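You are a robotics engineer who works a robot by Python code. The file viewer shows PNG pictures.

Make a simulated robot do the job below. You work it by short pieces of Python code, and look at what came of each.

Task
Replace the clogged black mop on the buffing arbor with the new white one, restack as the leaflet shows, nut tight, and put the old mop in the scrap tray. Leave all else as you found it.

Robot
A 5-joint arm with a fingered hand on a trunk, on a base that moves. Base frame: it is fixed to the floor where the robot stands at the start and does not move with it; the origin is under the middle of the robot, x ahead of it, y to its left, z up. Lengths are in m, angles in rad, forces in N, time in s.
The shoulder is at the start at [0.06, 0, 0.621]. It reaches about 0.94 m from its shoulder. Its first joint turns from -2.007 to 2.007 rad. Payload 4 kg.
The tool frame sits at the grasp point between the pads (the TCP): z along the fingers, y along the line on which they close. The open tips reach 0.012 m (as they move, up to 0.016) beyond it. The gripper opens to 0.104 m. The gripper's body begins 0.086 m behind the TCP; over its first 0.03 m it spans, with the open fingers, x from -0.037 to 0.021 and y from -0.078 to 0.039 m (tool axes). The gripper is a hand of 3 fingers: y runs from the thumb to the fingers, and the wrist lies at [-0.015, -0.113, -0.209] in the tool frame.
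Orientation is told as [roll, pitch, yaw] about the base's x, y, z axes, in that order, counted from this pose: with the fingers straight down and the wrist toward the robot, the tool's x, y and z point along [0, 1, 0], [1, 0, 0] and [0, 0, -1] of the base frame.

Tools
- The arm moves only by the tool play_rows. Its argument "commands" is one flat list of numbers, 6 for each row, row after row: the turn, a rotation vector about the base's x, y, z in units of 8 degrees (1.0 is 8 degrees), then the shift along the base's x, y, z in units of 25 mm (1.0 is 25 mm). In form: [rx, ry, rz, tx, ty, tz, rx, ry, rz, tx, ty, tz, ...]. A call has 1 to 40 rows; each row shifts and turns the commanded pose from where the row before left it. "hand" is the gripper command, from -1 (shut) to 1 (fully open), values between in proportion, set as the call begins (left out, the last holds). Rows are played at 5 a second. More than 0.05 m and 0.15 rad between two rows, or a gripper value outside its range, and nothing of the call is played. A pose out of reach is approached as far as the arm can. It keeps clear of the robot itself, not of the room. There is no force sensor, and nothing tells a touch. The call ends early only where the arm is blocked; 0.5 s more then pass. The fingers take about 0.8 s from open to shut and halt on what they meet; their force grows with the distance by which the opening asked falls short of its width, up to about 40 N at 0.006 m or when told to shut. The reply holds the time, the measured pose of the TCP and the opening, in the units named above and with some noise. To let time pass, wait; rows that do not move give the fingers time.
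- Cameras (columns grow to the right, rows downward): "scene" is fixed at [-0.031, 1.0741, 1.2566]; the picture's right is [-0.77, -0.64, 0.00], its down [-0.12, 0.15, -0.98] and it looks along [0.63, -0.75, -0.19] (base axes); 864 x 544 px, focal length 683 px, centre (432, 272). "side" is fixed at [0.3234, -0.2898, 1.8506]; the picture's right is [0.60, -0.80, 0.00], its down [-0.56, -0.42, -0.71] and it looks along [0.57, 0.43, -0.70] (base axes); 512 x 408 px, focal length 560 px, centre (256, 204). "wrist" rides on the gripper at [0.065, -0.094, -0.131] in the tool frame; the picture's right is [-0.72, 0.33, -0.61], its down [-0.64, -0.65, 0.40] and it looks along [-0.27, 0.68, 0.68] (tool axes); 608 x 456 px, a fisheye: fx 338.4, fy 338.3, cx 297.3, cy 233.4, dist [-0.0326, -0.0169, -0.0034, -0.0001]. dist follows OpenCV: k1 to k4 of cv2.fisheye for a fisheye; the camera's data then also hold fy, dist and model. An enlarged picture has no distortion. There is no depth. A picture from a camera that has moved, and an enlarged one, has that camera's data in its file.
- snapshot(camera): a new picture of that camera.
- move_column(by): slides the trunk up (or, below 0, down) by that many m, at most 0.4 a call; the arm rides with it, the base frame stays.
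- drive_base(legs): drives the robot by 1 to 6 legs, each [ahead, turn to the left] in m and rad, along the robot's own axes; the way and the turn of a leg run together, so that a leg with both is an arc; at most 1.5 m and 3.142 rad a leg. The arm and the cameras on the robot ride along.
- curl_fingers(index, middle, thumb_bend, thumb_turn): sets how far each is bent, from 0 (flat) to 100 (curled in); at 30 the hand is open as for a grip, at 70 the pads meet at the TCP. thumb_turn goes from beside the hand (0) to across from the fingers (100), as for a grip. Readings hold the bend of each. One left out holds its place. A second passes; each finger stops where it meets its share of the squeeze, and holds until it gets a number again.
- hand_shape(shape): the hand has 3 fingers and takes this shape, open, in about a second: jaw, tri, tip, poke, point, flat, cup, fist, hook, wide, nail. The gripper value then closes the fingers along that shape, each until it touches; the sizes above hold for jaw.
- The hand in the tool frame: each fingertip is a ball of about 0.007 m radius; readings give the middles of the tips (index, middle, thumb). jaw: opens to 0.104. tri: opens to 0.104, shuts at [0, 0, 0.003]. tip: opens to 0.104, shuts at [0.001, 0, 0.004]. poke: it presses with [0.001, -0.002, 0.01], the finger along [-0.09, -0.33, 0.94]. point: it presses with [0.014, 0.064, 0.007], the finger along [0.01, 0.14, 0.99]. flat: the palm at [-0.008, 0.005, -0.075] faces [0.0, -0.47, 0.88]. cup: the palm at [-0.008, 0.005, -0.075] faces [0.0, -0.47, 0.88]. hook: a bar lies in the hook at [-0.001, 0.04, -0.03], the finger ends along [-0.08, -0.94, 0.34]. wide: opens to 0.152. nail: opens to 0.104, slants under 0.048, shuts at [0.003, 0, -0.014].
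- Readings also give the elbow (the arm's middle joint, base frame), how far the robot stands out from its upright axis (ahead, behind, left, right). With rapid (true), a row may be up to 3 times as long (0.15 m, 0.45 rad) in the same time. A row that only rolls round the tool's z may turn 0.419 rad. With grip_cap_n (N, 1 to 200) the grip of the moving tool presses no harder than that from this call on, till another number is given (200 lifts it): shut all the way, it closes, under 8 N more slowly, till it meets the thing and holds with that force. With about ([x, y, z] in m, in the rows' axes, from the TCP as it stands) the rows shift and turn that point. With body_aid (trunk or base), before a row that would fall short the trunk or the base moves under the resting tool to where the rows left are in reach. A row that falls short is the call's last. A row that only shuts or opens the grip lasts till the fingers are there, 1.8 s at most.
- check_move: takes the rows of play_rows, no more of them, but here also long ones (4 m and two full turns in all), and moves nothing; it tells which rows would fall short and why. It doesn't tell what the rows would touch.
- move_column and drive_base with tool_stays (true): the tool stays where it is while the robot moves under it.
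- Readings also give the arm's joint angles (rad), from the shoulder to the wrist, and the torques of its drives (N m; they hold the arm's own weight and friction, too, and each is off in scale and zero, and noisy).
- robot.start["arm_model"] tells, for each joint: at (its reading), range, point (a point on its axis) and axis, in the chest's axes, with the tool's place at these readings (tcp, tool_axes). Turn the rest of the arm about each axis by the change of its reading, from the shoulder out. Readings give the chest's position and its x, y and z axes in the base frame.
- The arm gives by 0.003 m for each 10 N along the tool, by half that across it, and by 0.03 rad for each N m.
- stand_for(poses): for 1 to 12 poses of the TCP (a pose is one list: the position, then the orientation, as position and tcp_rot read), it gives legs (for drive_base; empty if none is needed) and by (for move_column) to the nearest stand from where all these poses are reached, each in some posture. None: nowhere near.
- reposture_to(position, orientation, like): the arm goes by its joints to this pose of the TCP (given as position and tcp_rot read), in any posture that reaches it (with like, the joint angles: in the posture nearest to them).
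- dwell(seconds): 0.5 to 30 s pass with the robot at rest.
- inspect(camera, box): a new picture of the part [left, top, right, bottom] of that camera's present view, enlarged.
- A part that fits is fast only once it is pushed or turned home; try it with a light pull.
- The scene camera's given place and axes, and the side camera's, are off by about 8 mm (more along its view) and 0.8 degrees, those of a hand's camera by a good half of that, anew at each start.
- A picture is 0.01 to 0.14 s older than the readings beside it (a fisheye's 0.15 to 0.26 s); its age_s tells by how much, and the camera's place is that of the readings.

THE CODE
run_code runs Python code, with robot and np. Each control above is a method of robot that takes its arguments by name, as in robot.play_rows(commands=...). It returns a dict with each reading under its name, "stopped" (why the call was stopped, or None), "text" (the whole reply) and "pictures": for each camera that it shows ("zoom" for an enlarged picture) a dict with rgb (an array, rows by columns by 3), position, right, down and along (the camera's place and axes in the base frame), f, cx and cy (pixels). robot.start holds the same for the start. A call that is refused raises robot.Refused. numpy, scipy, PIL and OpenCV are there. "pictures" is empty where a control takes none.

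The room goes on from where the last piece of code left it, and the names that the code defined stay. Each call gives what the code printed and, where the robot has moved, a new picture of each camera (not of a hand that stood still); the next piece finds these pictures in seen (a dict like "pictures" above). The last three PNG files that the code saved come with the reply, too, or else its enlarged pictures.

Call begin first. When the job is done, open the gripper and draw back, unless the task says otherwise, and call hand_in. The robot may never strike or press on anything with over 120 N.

Request:
begin()

```text
The code runs in /workdir/runs/start0.
time: 0.0
position: [0.143, 0.2631, 1.0195]
tcp_rot: [0.006, 0.0, 1.202]
grip_width: 0.1035
shape: jaw
bend: [30.0, 30.0, 30.0, 97.0]
fingertips: [[0.0062, 0.0585, 0.003], [-0.0115, 0.059, 0.0033], [0.0001, -0.0587, 0.0025]]
joint angles: [-1.21, -0.311, 0.0, 1.112, 0.0, 1.693, 0.007]
joint torques: [0.07, -1.98, -0.26, -4.87, 0.0, -0.7, 0.06]
elbow: [0.0357, -0.0629, 0.9569]
trunk travel left (down, up): [-0.134, 0.856]
robot x, y, heading: [0.0005, -0.0011, -0.005]
stands out: [0.286, 0.286, 0.333, 0.326]
chest position: [-0.0002, -0.0004, 0.6211]
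chest axes: [[1.0, 0.0, 0.0], [0.0, 1.0, -0.0001], [0.0, 0.0001, 1.0]]
at 0 s; pictures: scene, wrist, side
```

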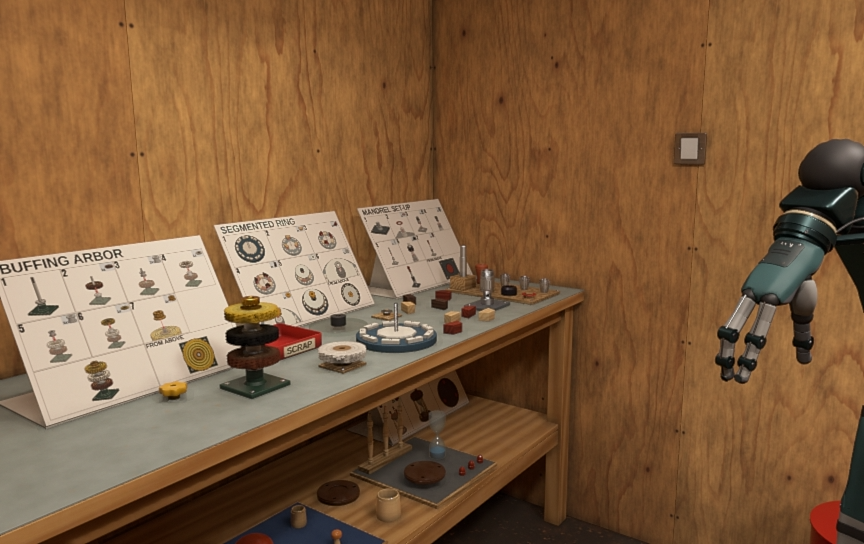

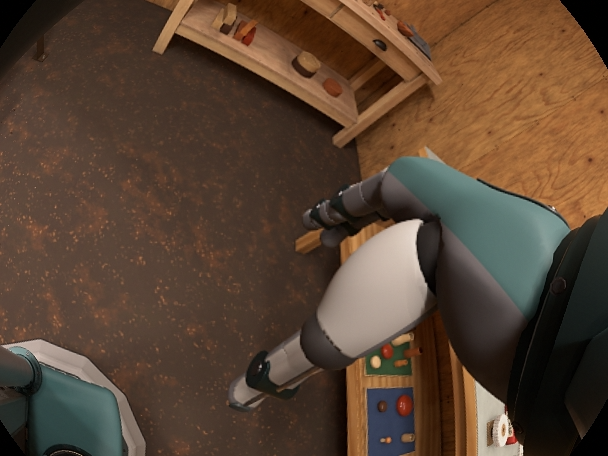

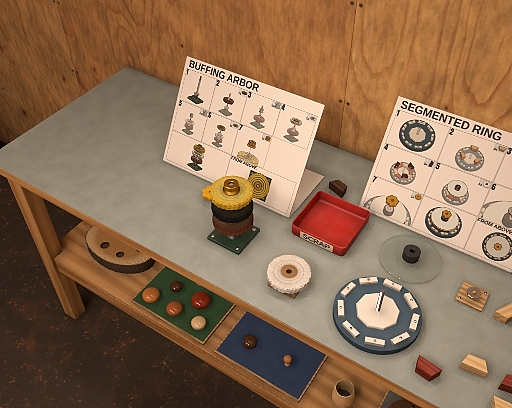

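```python
import numpy as np, json
from PIL import Image
print({k:v for k,v in robot.start.items() if k not in('pictures',)})
def save(r,name,cam='zoom'):
    Image.fromarray(r['pictures'][cam]['rgb']).save(name)
r=robot.inspect(camera='scene',box=[0,225,250,435]);save(r,'a.png');print(r['pictures']['zoom']['rgb'].shape)
r=robot.inspect(camera='side',box=[155,50,335,220]);save(r,'b.png')
r=robot.inspect(camera='scene',box=[150,280,380,410]);save(r,'c.png')
```

```text
{'stopped': None, 'text': 'time: 0.0\nposition: [0.143, 0.2631, 1.0195]\ntcp_rot: [0.006, 0.0, 1.202]\ngrip_width: 0.1035\nshape: jaw\nbend: [30.0, 30.0, 30.0, 97.0]\nfingertips: [[0.0062, 0.0585, 0.003], [-0.0115, 0.059, 0.0033], [0.0001, -0.0587, 0.0025]]\njoint angles: [-1.21, -0.311, 0.0, 1.112, 0.0, 1.693, 0.007]\njoint torques: [0.07, -1.98, -0.26, -4.87, 0.0, -0.7, 0.06]\nelbow: [0.0357, -0.0629, 0.9569]\ntrunk travel left (down, up): [-0.134, 0.856]\nrobot x, y, heading: [0.0005, -0.0011, -0.005]\nstands out: [0.286, 0.286, 0.333, 0.326]\nchest position: [-0.0002, -0.0004, 0.6211]\nchest axes: [[1.0, 0.0, 0.0], [0.0, 1.0, -0.0001], [0.0, 0.0001, 1.0]]', 'time': 0.0, 'position': [0.143, 0.2631, 1.0195], 'tcp_rot': [0.006, 0.0, 1.202], 'grip_width': 0.1035, 'shape': 'jaw', 'bend': [30.0, 30.0, 30.0, 97.0], 'fingertips': [[0.0062, 0.0585, 0.003], [-0.0115, 0.059, 0.0033], [0.0001, -0.0587, 0.0025]], 'joint angles': [-1.21, -0.311, 0.0, 1.112, 0.0, 1.693, 0.007], 'joint torques': [0.07, -1.98, -0.26, -4.87, 0.0, -0.7, 0.06], 'elbow': [0.0357, -0.0629, 0.9569], 'trunk travel left (down, up)': [-0.134, 0.856], 'robot x, y, heading': [0.0005, -0.0011, -0.005], 'stands out': [0.286, 0.286, 0.333, 0.326], 'chest position': [-0.0002, -0.0004, 0.6211], 'chest axes': [[1.0, 0.0, 0.0], [0.0, 1.0, -0.0001], [0.0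, 0.0001, 1.0]], 'arm_model': {'at': [-1.20916, -0.30997, 0.0, 1.1123, 0.0, 1.69349, 0.00768], 'range': [[-1.95477, 1.95477], [-0.31416, 2.70526], [0.0, 0.0], [0.03491, 2.56563], [0.0, 0.0], [-2.00713, 2.00713], [-3.00197, 3.00197]], 'point': [[0.06, -0.0001, -0.0999], [0.06, -0.0001, 0.0001], [0.049, -0.0291, 0.097], [0.036, -0.0636, 0.3347], [0.0557, -0.0116, 0.4404], [0.117, 0.1505, 0.608], [0.1319, 0.1899, 0.5521]], 'axis': [[0.0, 0.0001, -1.0], [-0.9353, 0.3538, 0.0001], [0.0, 0.0, 0.0], [-0.9353, 0.3538, 0.0001], [0.0, 0.0, 0.0], [-0.9353, 0.3538, 0.0001], [0.2129, 0.563, -0.7985]], 'slides': [False, False, False, False, False, False, False], 'tcp': [0.1428, 0.2622, 0.3989], 'tool_axes': [[-0.9331, 0.3595, 0.0047], [0.3595, 0.9332, 0.0002], [-0.0043, 0.0018, -1.0]]}}
(544, 864, 3)
at 0 s; pictures: a.png, b.png, c.png
```

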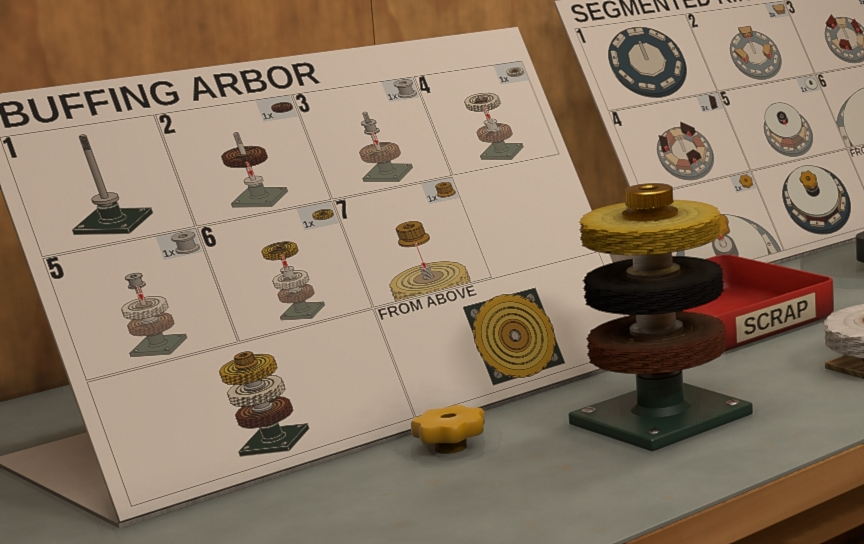

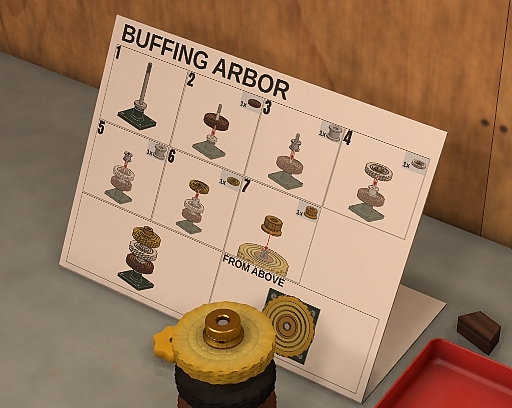

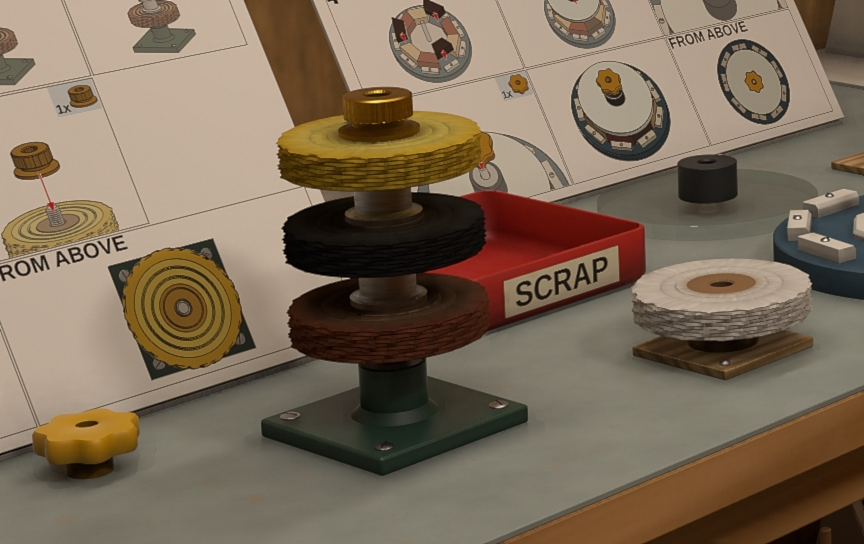

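```python
z={}
r=robot.inspect(camera='scene',box=[200,285,310,405]);save(r,'a.png');z['sa']=r['pictures']['zoom']
r=robot.inspect(camera='side',box=[190,165,280,260]);save(r,'b.png');z['da']=r['pictures']['zoom']
r=robot.inspect(camera='side',box=[255,180,385,305]);save(r,'c.png');z['db']=r['pictures']['zoom']
for k,v in z.items(): print(k,{a:b for a,b in v.items() if a!='rgb'},v['rgb'].shape)
for k,v in robot.start['pictures'].items(): print(k,{a:b for a,b in v.items() if a!='rgb'},v['rgb'].shape)
```

```text
sa {'position': array([-0.031 ,  1.0741,  1.2566]), 'right': array([-0.7654, -0.6435,  0.    ]), 'down': array([-0.1232,  0.1466, -0.9815]), 'along': array([ 0.6316, -0.7513, -0.1915]), 'f': 3095.4, 'cx': 1234.4, 'cy': -58.9, 'age_s': 0.073} (544, 864, 3)
da {'position': array([ 0.3234, -0.2898,  1.8506]), 'right': array([ 0.5969, -0.8023,  0.    ]), 'down': array([-0.562 , -0.4181, -0.7137]), 'along': array([ 0.5726,  0.426 , -0.7004]), 'f': 2407.1, 'cx': 346.2, 'cy': 167.5, 'age_s': 0.082} (408, 512, 3)
db {'position': array([ 0.3234, -0.2898,  1.8506]), 'right': array([ 0.5969, -0.8023,  0.    ]), 'down': array([-0.562 , -0.4181, -0.7137]), 'along': array([ 0.5726,  0.426 , -0.7004]), 'f': 1829.4, 'cx': 47.1, 'cy': 78.3, 'age_s': 0.082} (408, 512, 3)
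scene {'position': array([-0.031 ,  1.0741,  1.2566]), 'right': array([-0.7654, -0.6435,  0.    ]), 'down': array([-0.1232,  0.1466, -0.9815]), 'along': array([ 0.6316, -0.7513, -0.1915]), 'f': 682.8, 'cx': 432.0, 'cy': 272.0, 'age_s': 0.073} (544, 864, 3)
wrist {'position': array([0.0494, 0.1978, 1.1502]), 'right': array([0.7908, 0.0454, 0.6103]), 'down': array([ 0.362 , -0.8387, -0.4068]), 'along': array([ 0.4934,  0.5426, -0.6798]), 'f': 338.4, 'cx': 297.3, 'cy': 233.4, 'fy': 338.3, 'dist': array([-0.0326, -0.0169, -0.0034, -0.0001]), 'model': 'fisheye', 'age_s': 0.16} (456, 608, 3)
side {'position': array([ 0.3234, -0.2898,  1.8506]), 'right': array([ 0.5969, -0.8023,  0.    ]), 'down': array([-0.562 , -0.4181, -0.7137]), 'along': array([ 0.5726,  0.426 , -0.7004]), 'f': 560.5, 'cx': 256.0, 'cy': 204.0, 'age_s': 0.082} (408, 512, 3)
at 0 s; pictures: a.png, b.png, c.png
```

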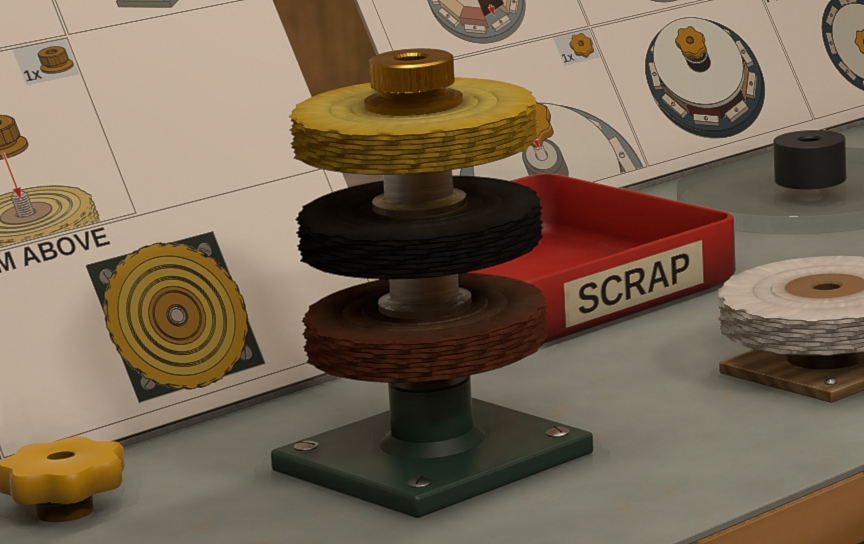

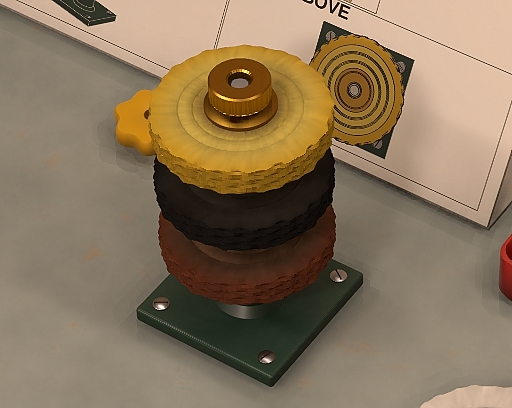

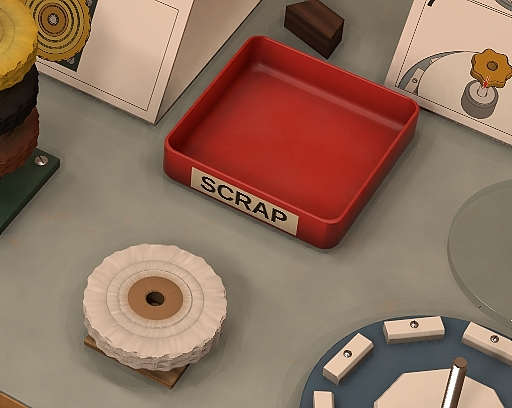

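```python
r=robot.inspect(camera='scene',box=[0,245,130,330]);save(r,'a.png')
r=robot.inspect(camera='scene',box=[95,240,225,325]);save(r,'b.png')
r=robot.inspect(camera='scene',box=[20,300,210,410]);save(r,'c.png')
```

```text
at 0 s; pictures: a.png, b.png, c.png
```

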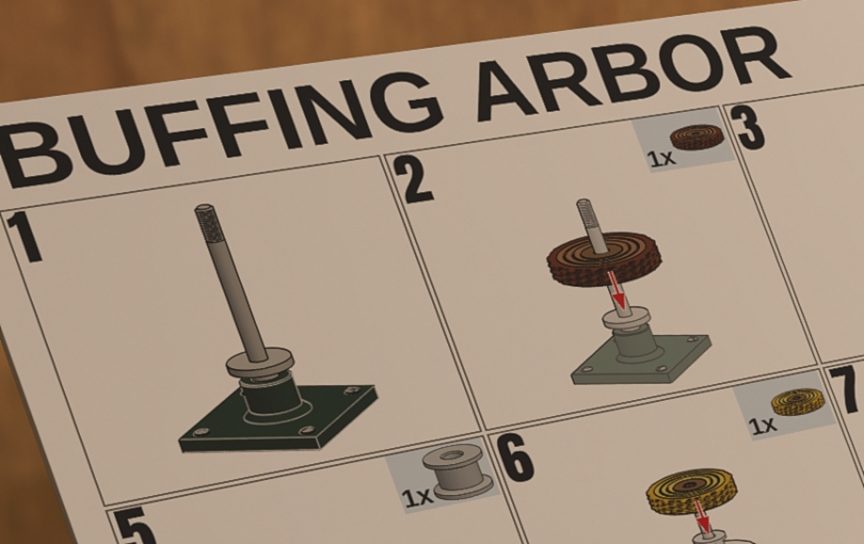

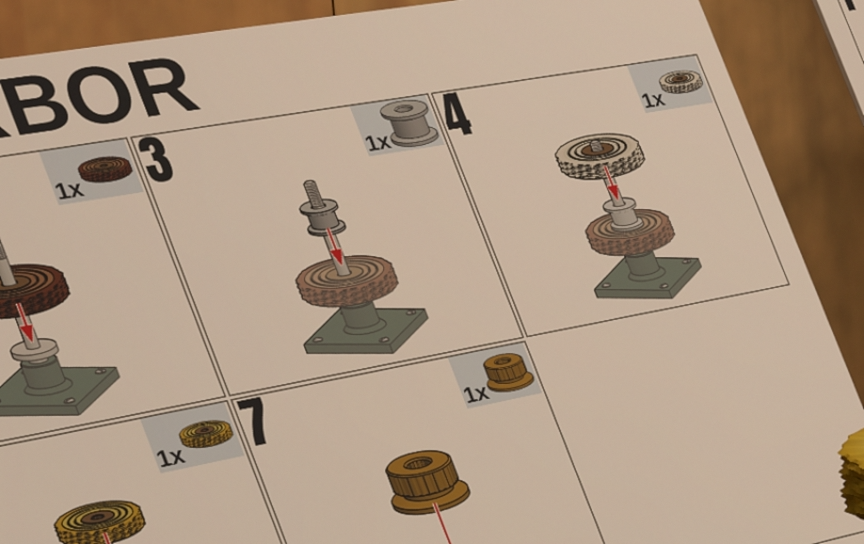

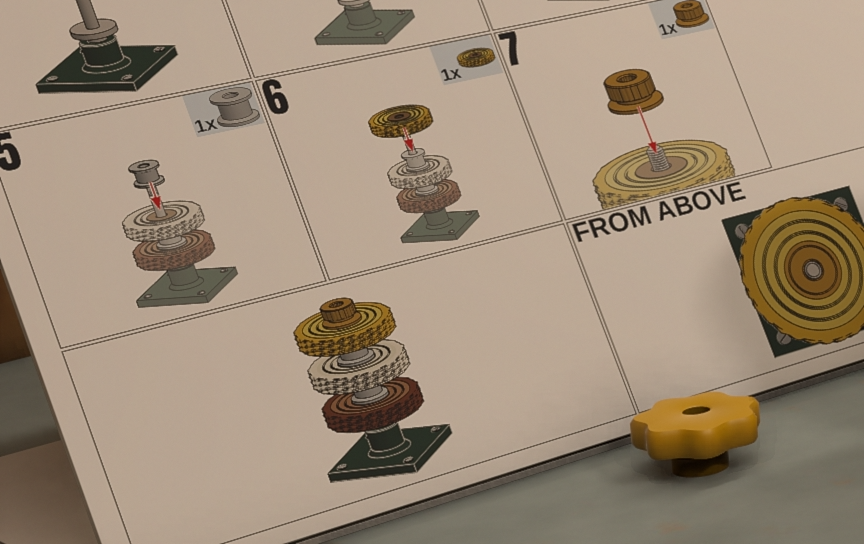

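```python
import cv2
from scipy.spatial.transform import Rotation as Rot
np.set_printoptions(precision=4,suppress=True,linewidth=150)
def ray(c,u,v):
    if c.get('model')=='fisheye':
        K=np.array([[c['f'],0,c['cx']],[0,c['fy'],c['cy']],[0,0,1.]])
        x,y=cv2.fisheye.undistortPoints(np.array([[[u,v]]],float),K,np.array(c['dist'],float))[0,0]
    else:
        x,y=(u-c['cx'])/c['f'],(v-c['cy'])/c['f']
    d=np.array(c['along'])+x*np.array(c['right'])+y*np.array(c['down'])
    return np.array(c['position']),d/np.linalg.norm(d)
def proj(c,p):
    q=np.array(p)-c['position']; X=np.array([q@c['right'],q@c['down'],q@c['along']])
    if c.get('model')=='fisheye':
        r=np.hypot(X[0],X[1]);th=np.arctan2(r,X[2]);k=c['dist']
        td=th*(1+k[0]*th**2+k[1]*th**4+k[2]*th**6+k[3]*th**8)
        return np.array([c['cx']+c['f']*td*X[0]/r,c['cy']+c['fy']*td*X[1]/r])
    return np.array([c['cx']+c['f']*X[0]/X[2],c['cy']+c['f']*X[1]/X[2]])
def tri(*rs):
    A=np.zeros((3,3));b=np.zeros(3)
    for o,d in rs:
        M=np.eye(3)-np.outer(d,d);A+=M;b+=M@o
    p=np.linalg.solve(A,b)
    return p,[round(float(np.linalg.norm(np.cross(p-o,d))),4) for o,d in rs]
def onz(r,zz):
    o,d=r;return o+d*(zz-o[2])/d[2]
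print('nut',tri(ray(z['sa'],411,56),ray(z['da'],239,77)))
print('screw',tri(ray(z['sa'],419,482),ray(z['da'],161,303)))
print('screw',tri(ray(z['sa'],558,431),ray(z['da'],266,357)))
print('white',tri(ray(z['sa'],828,287),ray(z['db'],155,298)))
print('corner',tri(ray(z['sa'],418,515),ray(z['da'],137,319)))
print('corner',tri(ray(z['sa'],592,449),ray(z['da'],273,386)))
```

```text
nut (array([1.0577, 0.3282, 0.966 ]), [0.0093, 0.0093])
screw (array([1.0184, 0.363 , 0.7962]), [0.0094, 0.0094])
screw (array([1.0225, 0.2881, 0.7962]), [0.009, 0.009])
white (array([1.0189, 0.1327, 0.8246]), [0.009, 0.009])
corner (array([1.0065, 0.3722, 0.7872]), [0.0091, 0.0091])
corner (array([1.014 , 0.2768, 0.7866]), [0.0089, 0.0089])
at 0 s; pictures: none, as the robot has not moved
```

```python
import time,datetime
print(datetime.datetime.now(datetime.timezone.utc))
P0=robot.start['pictures']
for n,(u,v) in dict(frontL=(0,172),frontR=(440,408),backL=(128,68),leafL=(163,159),leafR=(289,217),tray1=(294,232),tray2=(342,256),tray3=(366,225),ring=(378,320)).items():
    print('side',n,onz(ray(P0['side'],u,v),0.785))
for n,(u,v) in dict(front1=(0,528),front2=(583,291),leafL=(47,427),knob=(173,398)).items():
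    print('scene',n,onz(ray(P0['scene'],u,v),0.785))
ft={}
for b in [0,10,20,30,40,50,60]:
    r=robot.curl_fingers(index=b,middle=b,thumb_bend=b,thumb_turn=100)
    ft[b]=r['fingertips'];print(b,r['bend'],r['fingertips'],r['grip_width'])
r=robot.curl_fingers(thumb_bend=0)
for b in [70,80,90,100]:
    r=robot.curl_fingers(index=b,middle=b)
    print(b,r['bend'],r['fingertips'],r['grip_width'])
r=robot.hand_shape(shape='jaw')
print(r['text'])
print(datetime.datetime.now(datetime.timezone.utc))
```

```text
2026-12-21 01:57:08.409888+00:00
side frontL [0.8598 1.0289 0.785 ]
side frontR [ 0.9493 -0.2782  0.785 ]
side backL [1.4808 1.1466 0.785 ]
side leafL [1.1828 0.6923 0.785 ]
side leafR [1.2073 0.2587 0.785 ]
side tray1 [1.1703 0.2179 0.785 ]
side tray2 [1.1742 0.0773 0.785 ]
side tray3 [1.3033 0.0808 0.785 ]
side ring [ 1.0599 -0.0827  0.785 ]
scene front1 [0.8706 0.8303 0.785 ]
scene front2 [ 0.9581 -0.8431  0.785 ]
scene leafL [1.1474 0.6698 0.785 ]
scene knob [1.1071 0.4664 0.785 ]
0 [8.0, 0.0, 2.0, 95.0] [[0.0107, 0.0862, -0.0136], [-0.0106, 0.106, -0.0188], [0.003, -0.0789, -0.0068]] 0.15
10 [12.0, 10.0, 12.0, 95.0] [[0.0092, 0.0827, -0.0092], [-0.011, 0.0925, -0.0078], [0.0017, -0.0754, -0.0047]] 0.1417
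20 [21.0, 20.0, 12.0, 100.0] [[0.0072, 0.0713, -0.0024], [-0.0113, 0.0756, -0.0002], [0.0002, -0.0666, -0.002]] 0.1226
30 [31.0, 30.0, 33.0, 97.0] [[0.006, 0.0572, 0.0026], [-0.0114, 0.0601, 0.0051], [0.0001, -0.0595, 0.0023]] 0.1008
40 [32.0, 40.0, 41.0, 98.0] [[0.0059, 0.0542, 0.0038], [-0.01, 0.0459, 0.0039], [0.0017, -0.0472, 0.0026]] 0.0868
50 [37.0, 50.0, 49.0, 100.0] [[0.0063, 0.0462, 0.0061], [-0.0106, 0.0333, 0.0039], [-0.0004, -0.0341, 0.0033]] 0.066
60 [45.0, 60.0, 60.0, 100.0] [[0.0063, 0.0336, 0.0083], [-0.0107, 0.0206, 0.0039], [-0.0001, -0.0203, 0.0038]] 0.0404
70 [62.0, 69.0, 0.0, 100.0] [[0.0065, 0.0101, 0.0061], [-0.0103, 0.0076, 0.0039], [0.0015, -0.0771, -0.0068]] 0.074
80 [76.0, 80.0, 0.0, 100.0] [[0.005, -0.0074, -0.0053], [-0.0097, -0.01, -0.0156], [0.0015, -0.0771, -0.0068]] 0.0566
90 [89.0, 90.0, 0.0, 100.0] [[0.0033, -0.0159, -0.0374], [-0.0086, -0.0144, -0.0384], [0.0015, -0.0773, -0.0074]] 0.0537
100 [99.0, 100.0, 0.0, 100.0] [[0.0055, -0.0068, -0.0572], [-0.0097, -0.0071, -0.0566], [0.0015, -0.0773, -0.0074]] 0.0718
time: 13.2
position: [0.143, 0.2631, 1.0195]
tcp_rot: [0.006, 0.0, 1.202]
grip_width: 0.1021
shape: jaw
bend: [33.0, 31.0, 33.0, 97.0]
fingertips: [[0.0065, 0.055, 0.004], [-0.0104, 0.0573, 0.0037], [0.0, -0.0594, 0.0013]]
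joint angles: [-1.21, -0.311, 0.0, 1.112, 0.0, 1.693, 0.007]
joint torques: [-0.19, -1.86, -0.31, -4.99, 0.01, -0.69, 0.04]
elbow: [0.0357, -0.0629, 0.9569]
trunk travel left (down, up): [-0.134, 0.856]
robot x, y, heading: [0.0005, -0.0011, -0.005]
stands out: [0.286, 0.286, 0.332, 0.326]
chest position: [-0.0002, -0.0004, 0.6211]
chest axes: [[1.0, 0.0, 0.0], [0.0, 1.0, -0.0001], [0.0, 0.0001, 1.0]]
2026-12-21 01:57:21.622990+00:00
at 13 s; pictures: scene, wrist, side
```

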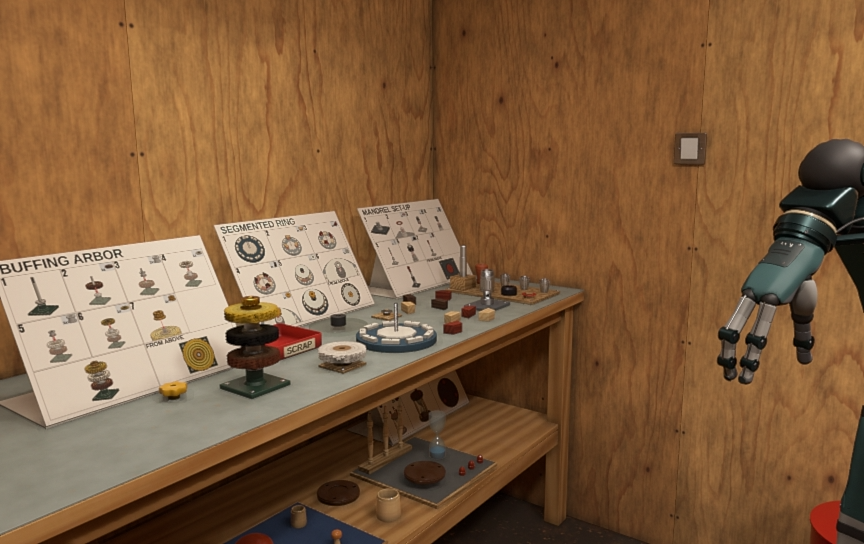

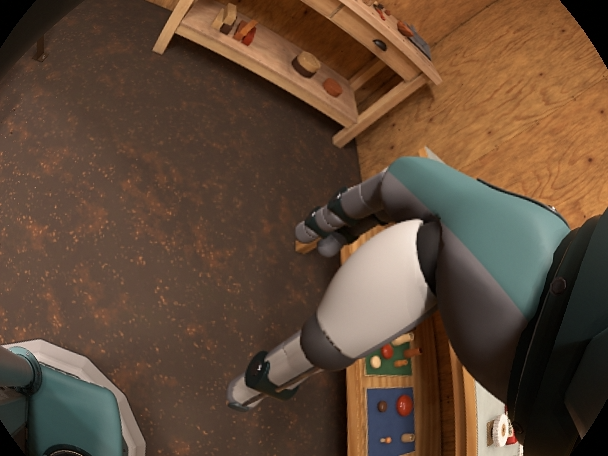

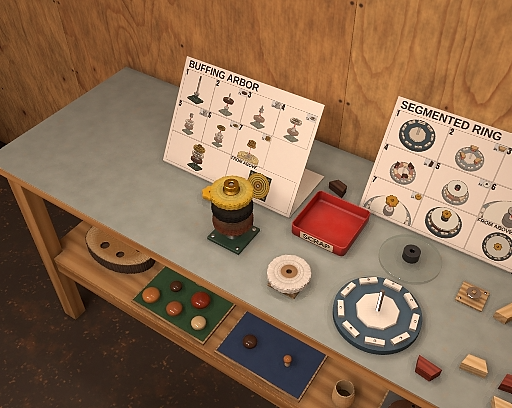

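```python
AM=robot.start['arm_model']
R0=np.array([[0,1,0],[1,0,0],[0,0,-1.]]).T  # columns: tool axes in base
def Rof(rpy): return Rot.from_euler('xyz',rpy).as_matrix()@R0
def rpyof(R): return Rot.from_matrix(R@R0.T).as_euler('xyz')
def fk_chest(q):
    R=np.array(AM['tool_axes']).T.copy();p=np.array(AM['tcp'])
    for i in [6,5,3,1,0]:
        a=np.array(AM['axis'][i]);a/=np.linalg.norm(a);o=np.array(AM['point'][i])
        M=Rot.from_rotvec(a*(q[i]-AM['at'][i])).as_matrix()
        p=o+M@(p-o);R=M@R
    return p,R
p,R=fk_chest([0,0.5,0,1.0,0,0.995,0]);print(p,R,rpyof(R))
Rt=np.array(AM['tool_axes']).T
aroll=Rt.T@np.array(AM['axis'][6]);wr=Rt.T@(np.array(AM['point'][5])-np.array(AM['tcp']));print(aroll,wr, Rt.T@(np.array(AM['point'][6])-np.array(AM['tcp'])))
r=robot.move_column(by=0.25);print(r['position'],r['stopped'])
r=robot.drive_base(legs=[[0,0.55],[0.58,0],[0,-0.545]]);print(r['text'])
```

```text
[0.7202 0.015  0.1332] [[-0.      1.0001  0.0009]
 [ 1.      0.0001  0.0001]
 [ 0.0001  0.0009 -1.    ]] [ 0.0001 -0.0009  0.    ]
[-0.      0.6018  0.7986] [-0.0151 -0.1135 -0.2092] [-0.0151 -0.0714 -0.1533]
[0.1432, 0.2628, 1.2692] None
time: 22.7
position: [0.6398, 0.5655, 1.2678]
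tcp_rot: [0.005, 0.001, 1.198]
grip_width: 0.099
shape: jaw
bend: [30.0, 30.0, 33.0, 97.0]
fingertips: [[0.0063, 0.0581, 0.003], [-0.0103, 0.0595, 0.0048], [0.0, -0.0594, 0.0013]]
joint angles: [-1.208, -0.309, 0.0, 1.11, 0.0, 1.695, 0.007]
joint torques: [-0.1, -2.0, -0.28, -4.83, -0.01, -0.7, 0.03]
elbow: [0.5335, 0.2394, 1.2059]
trunk travel left (down, up): [-0.383, 0.607]
robot x, y, heading: [0.4985, 0.302, -0.006]
stands out: [0.286, 0.286, 0.333, 0.326]
chest position: [0.4967, 0.3039, 0.8705]
chest axes: [[1.0, -0.0036, -0.0001], [0.0036, 1.0, 0.0], [0.0001, 0.0, 1.0]]
at 23 s; pictures: scene, wrist, side
```

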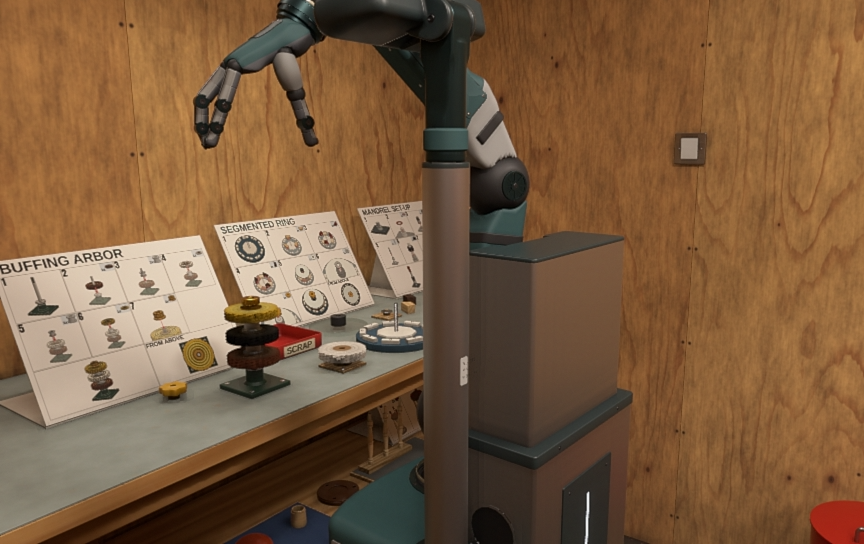

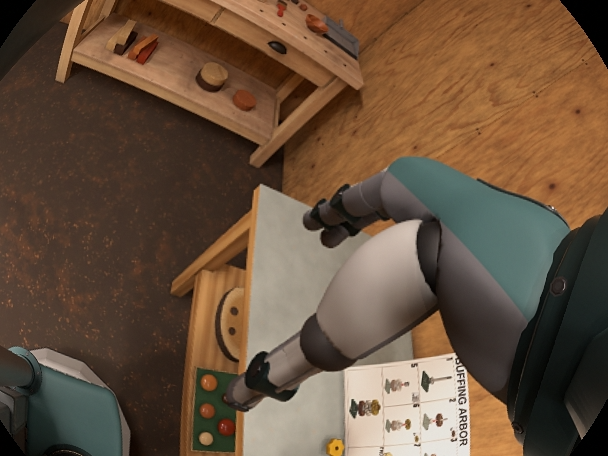

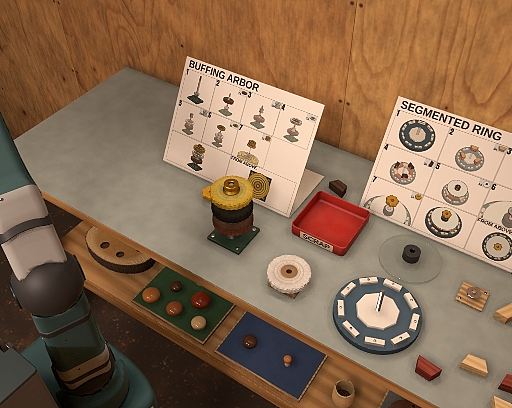

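```python
S={}
def upd(r):
    S['r']=r;return r
def meas(n=4):
    ps=[];Rs=[];fts=[];qs=[];ts=[]
    for i in range(n):
        r=robot.snapshot(camera='side')
        if 'position' not in r: r=robot.dwell(seconds=0.5)
        ps.append(r['position']);Rs.append(r['tcp_rot']);fts.append(r['fingertips']);qs.append(r['joint angles']);ts.append(r['joint torques'])
    S['r']=r
    return dict(p=np.mean(ps,0),sd=np.std(ps,0),R=Rof(np.mean(Rs,0)),rpy=np.mean(Rs,0),ft=np.mean(fts,0),q=np.mean(qs,0),tq=np.mean(ts,0),chest=r['chest position'],w=r['grip_width'],bend=r['bend'])
r=robot.snapshot(camera='side');print(r.keys())
m=meas(6);print(m)
SH=np.array([0.4967+0.06,0.3039+0.0002])
def Rz(a): return Rot.from_rotvec([0,0,a]).as_matrix()
def Rx(a): return Rot.from_rotvec([a,0,0]).as_matrix()
def Ry(a): return Rot.from_rotvec([0,a,0]).as_matrix()
def Rloc(psi=0,dp=0):
    # pinch axis turned by psi from the arm plane and pitched by dp; roll axis kept in the arm plane
    a0=R0@aroll
    from scipy.optimize import brentq
    f=lambda ph:(Rz(psi)@Ry(dp)@Rx(ph)@a0)[1]
    ph=brentq(f,-1.5,1.5)
    return Rz(psi)@Ry(dp)@Rx(ph)@R0
def pose(p,psi=0,dp=0,pt=(0,0,0)):
    # tool point pt at p -> tcp position, R
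    Rl=Rloc(psi,dp);w=Rl@(wr-np.array(pt));d=np.array(p[:2])-SH
    yaw=np.arctan2(d[1],d[0])-np.arcsin(-w[1]/np.linalg.norm(d))
    R=Rz(yaw)@Rl
    return np.array(p)-R@np.array(pt),R
def rows_from(p,R,poses):
    out=[]
    for p2,R2 in poses:
        rv=Rot.from_matrix(R2@R.T).as_rotvec()
        out+=list(rv/np.radians(8))+list((p2-p)/0.025);p,R=p2,R2
    return [float(x) for x in out]
S['p']=m['p'].copy();S['R']=m['R'].copy()
d=S['p'][:2]-SH;r0=np.linalg.norm(d);a0_=np.arctan2(d[1],d[0])
tp=np.array([0.95,0.40,1.15]);d=tp[:2]-SH;r1=np.linalg.norm(d);a1=np.arctan2(d[1],d[0])
ps=[]
for t in np.linspace(0,1,21)[1:]:
    rr=r0+(r1-r0)*min(1,t*1.5);aa=a0_+(a1-a0_)*t
    ps.append(pose([SH[0]+rr*np.cos(aa),SH[1]+rr*np.sin(aa),S['p'][2]+(tp[2]-S['p'][2])*t]))
rows=rows_from(S['p'],S['R'],ps)
print(robot.check_move(commands=rows)['text'])
```

```text
dict_keys(['stopped', 'text', 'taken', 'pictures'])
{'p': array([0.6398, 0.5655, 1.2678]), 'sd': array([0., 0., 0.]), 'R': array([[-0.9313,  0.3642, -0.0032],
       [ 0.3642,  0.9313,  0.0002],
       [ 0.003 , -0.001 , -1.    ]]), 'rpy': array([0.003, 0.001, 1.198]), 'ft': array([[ 0.0063,  0.0581,  0.003 ],
       [-0.0103,  0.0595,  0.0048],
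       [ 0.    , -0.0594,  0.0013]]), 'q': array([-1.208, -0.309,  0.   ,  1.108,  0.   ,  1.695,  0.007]), 'tq': array([-0.0917, -1.9767, -0.21  , -4.8733, -0.0033, -0.6883,  0.0567]), 'chest': [0.4966, 0.304, 0.8705], 'w': 0.099, 'bend': [30.0, 30.0, 33.0, 97.0]}
every row is in reach
fingertips at the last pose, as now bent (base frame): [[1.006, 0.417, 1.148], [1.01, 0.401, 1.147], [0.893, 0.388, 1.149]]
at 26 s; pictures: scene, wrist, side
```

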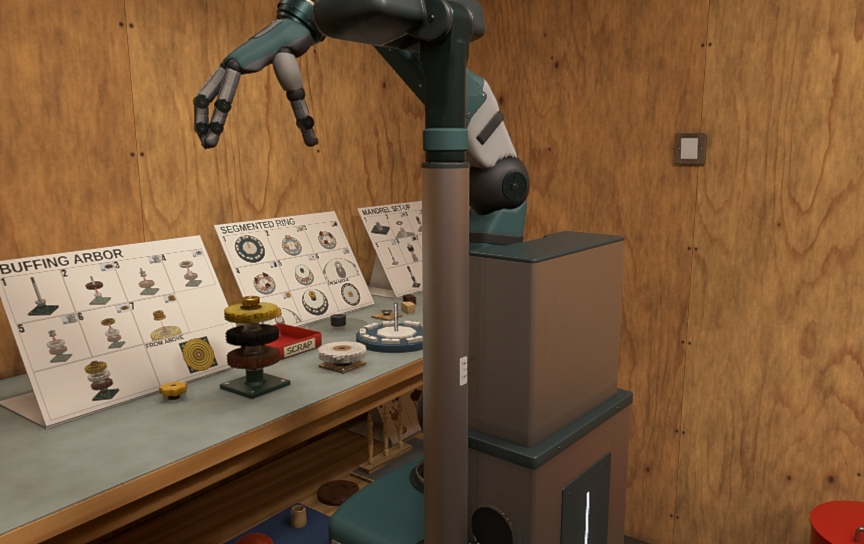

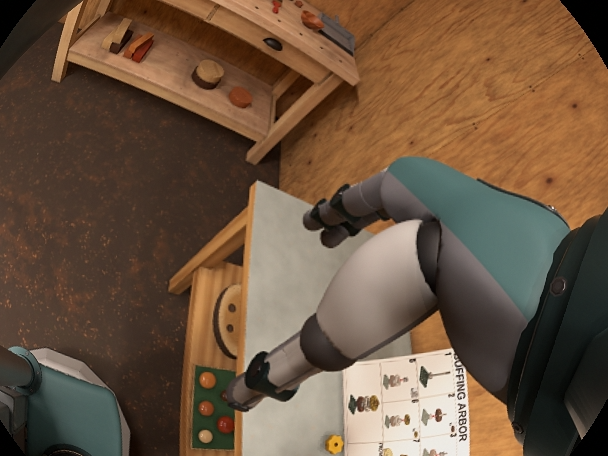

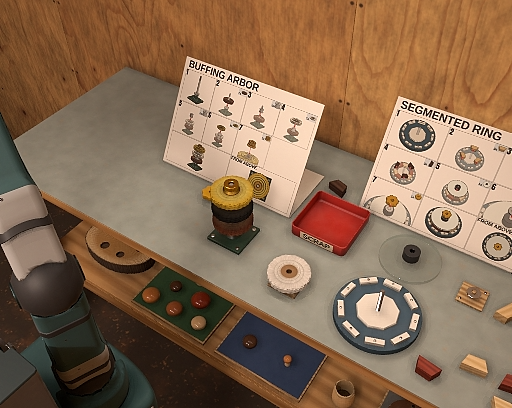

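```python
def meas(dw=0.5):
    r=robot.dwell(seconds=dw);S['r']=r
    return st(r)
def st(r):
    return dict(p=np.array(r['position']),R=Rof(r['tcp_rot']),rpy=np.array(r['tcp_rot']),ft=np.array(r['fingertips']),q=np.array(r['joint angles']),tq=np.array(r['joint torques']),chest=r['chest position'],w=r['grip_width'],bend=r['bend'])
def show(r=None,tag=''):
    r=r or S['r'];m=st(r)
    e=Rot.from_matrix(m['R']@S['R'].T).as_rotvec()
    print(tag,'p',m['p'],'err mm',np.round((m['p']-S['p'])*1000,1),'rerr',np.round(e,3),'w',m['w'],'bend',m['bend'],'tq',m['tq'][[0,1,3,5,6]],'stop',r['stopped'])
def play(ps,**kw):
    r=None
    for i in range(0,len(ps),40):
        ch=ps[i:i+40]
        r=robot.play_rows(commands=rows_from(S['p'],S['R'],ch),**kw)
        S['p'],S['R']=ch[-1][0].copy(),ch[-1][1].copy();S['r']=r
        if r['stopped']:
            print('STOPPED',r['text']);raise RuntimeError('stopped')
    return r
r=play(ps);print(r['text']);show()
m=meas(1);show()
```

```text
time: 30.9
position: [0.9521, 0.3996, 1.1514]
tcp_rot: [0.003, -0.001, 0.2]
grip_width: 0.099
shape: jaw
bend: [30.0, 30.0, 33.0, 97.0]
fingertips: [[0.0063, 0.0581, 0.003], [-0.0103, 0.0595, 0.0048], [0.0, -0.0594, 0.0013]]
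joint angles: [-0.206, -0.201, 0.0, 1.443, 0.0, 1.251, 0.003]
joint torques: [0.24, -6.16, -0.32, -6.63, 0.01, -0.71, 0.01]
elbow: [0.527, 0.2955, 1.2077]
joints allow a turn about the tool's z of: [0.0, 0.0]
trunk travel left (down, up): [-0.383, 0.607]
robot x, y, heading: [0.4985, 0.302, -0.006]
stands out: [0.533, 0.286, 0.326, 0.326]
chest position: [0.4966, 0.304, 0.8705]
chest axes: [[1.0, -0.0032, 0.0], [0.0032, 1.0, -0.0001], [0.0, 0.0001, 1.0]]
 p [0.9521 0.3996 1.1514] err mm [ 2.1 -0.4  1.4] rerr [ 0.003 -0.    -0.002] w 0.099 bend [30.0, 30.0, 33.0, 97.0] tq [ 0.24 -6.16 -6.63 -0.71  0.01] stop None
 p [0.9513 0.3984 1.1499] err mm [ 1.3 -1.6 -0.1] rerr [ 0.003 -0.    -0.004] w 0.099 bend [30.0, 30.0, 33.0, 97.0] tq [-0.03 -5.52 -6.8  -0.69  0.05] stop None
at 32 s; pictures: scene, wrist, side
```

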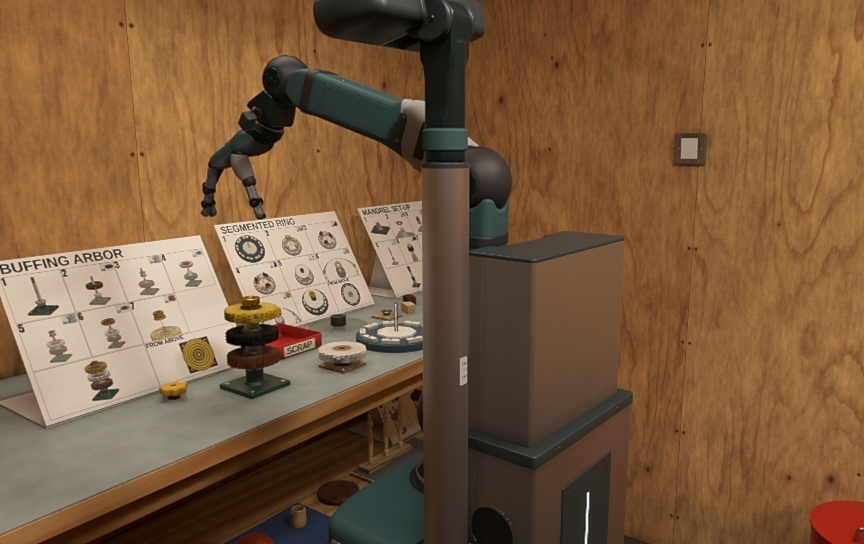

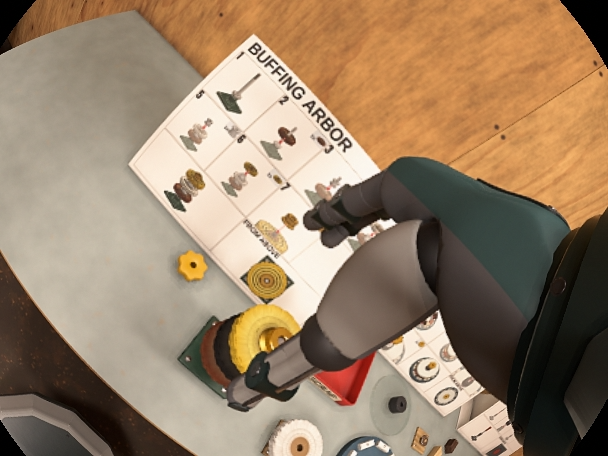

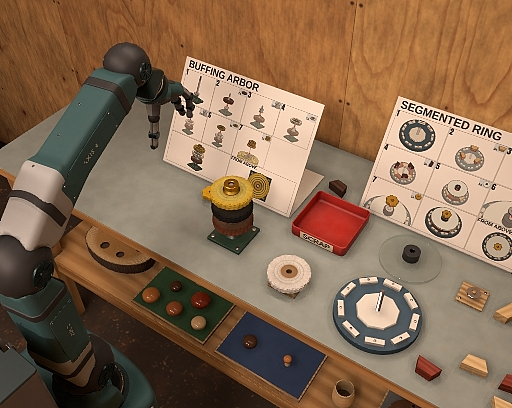

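```python
from PIL import ImageDraw
S['psi']=0.;S['dp']=0.;S['pt']=np.zeros(3)
def path(p,psi=None,dp=None,step=0.012,astep=0.07,pt=None,n=None):
    pt=S['pt'] if pt is None else np.array(pt,float)
    psi=S['psi'] if psi is None else psi; dp=S['dp'] if dp is None else dp
    p0=S['p']+S['R']@pt;p=np.array(p,float)
    R1=pose(p,psi,dp,pt)[1];ang=np.linalg.norm(Rot.from_matrix(R1@S['R'].T).as_rotvec())
    n=n or int(max(1,np.ceil(np.linalg.norm(p-p0)/step),np.ceil(ang/astep)))
    ps=[pose(p0+(p-p0)*t,S['psi']+(psi-S['psi'])*t,S['dp']+(dp-S['dp'])*t,pt) for t in np.linspace(0,1,n+1)[1:]]
    return ps,psi,dp
def go(p,psi=None,dp=None,step=0.012,astep=0.07,hold=1,pt=None,n=None,**kw):
    ps,psi,dp=path(p,psi,dp,step,astep,pt,n)
    r=play(ps+[ps[-1]]*hold,**kw);S['psi'],S['dp']=psi,dp
    return r
def cur(): return S['p']+S['R']@S['pt']
def rel(d,**kw): return go(cur()+np.array(d),**kw)
def grip(h,n=5,**kw): return play([(S['p'],S['R'])]*n,hand=h,**kw)
def zoom(cam,p,half,name=None,marks=(),corr=None):
    if cam=='wrist': c=robot.snapshot(camera='wrist')['pictures']['wrist']
    else: c=P0[cam]
    u,v=proj(fix(c,cam),p);H,W=c['rgb'].shape[:2];hw=half*W/H
    u=np.clip(u,hw,W-hw);v=np.clip(v,half,H-half)
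    box=[int(round(u-hw)),int(round(v-half)),int(round(u+hw)),int(round(v+half))]
    zc=robot.inspect(camera=cam,box=box)['pictures']['zoom'];zc=dict(zc);zc['cam']=cam
    if name: draw(zc,name,marks)
    return zc
CAL={}
def fix(c,cam=None):
    cam=cam or c.get('cam')
    if cam not in CAL: return c
    x=CAL[cam];c=dict(c)
    A=np.array([c['right'],c['down'],c['along']]).T
    u,_,vt=np.linalg.svd(A);A=u@vt
    A2=A@Rot.from_rotvec(x[:3]).as_matrix()
    c['right'],c['down'],c['along']=A2.T;c['position']=np.array(c['position'])+A@x[3:6]
    return c
def draw(zc,name,marks=(),scale=1):
    im=Image.fromarray(zc['rgb'])
    if scale!=1: im=im.resize((int(im.width*scale),int(im.height*scale)),Image.LANCZOS)
    d=ImageDraw.Draw(im)
    for mk in marks:
        u,v=proj(fix(zc),mk)*scale;d.ellipse([u-1.5,v-1.5,u+1.5,v+1.5],fill=(0,255,255))
    im.save(name)
def tips(m=None):
    m=m or st(S['r']);return m['p']+m['ft']@m['R'].T
go([1.058,0.328,1.03]);m=meas();show()
T=tips();print(T)
za=zoom('scene',[1.058,0.328,1.0],50,'a.png',T)
zb=zoom('side',[1.058,0.328,1.0],45,'b.png',T)
zw=zoom('wrist',[1.058,0.328,1.0],130,'c.png',T)
for c in (za,zb,zw): print([proj(c,t) for t in T], c['f'])
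```

```text
p [1.0586 0.3274 1.0316] err mm [ 0.6 -0.6  1.6] rerr [-0.003  0.001 -0.002] w 0.099 bend [30.0, 30.0, 33.0, 97.0] tq [-0.06 -9.84 -7.59 -0.7   0.05] stop None
[[1.1166 0.3346 1.0285]
 [1.1183 0.318  1.0268]
 [0.9992 0.3264 1.0304]]
[array([314.6115, 177.4476]), array([352.3828, 175.6558]), array([534.4752, 207.3896])] 3714.5
[array([317.5783,  95.5086]), array([345.4937, 108.8737]), array([182.6427, 222.908 ])] 2539.5
[array([413.933 , 131.2935]), array([435.2467, 151.988 ]), array([320.0822, 380.969 ])] 420.2
at 36 s; pictures: scene, wrist, side, a.png, b.png, c.png
```

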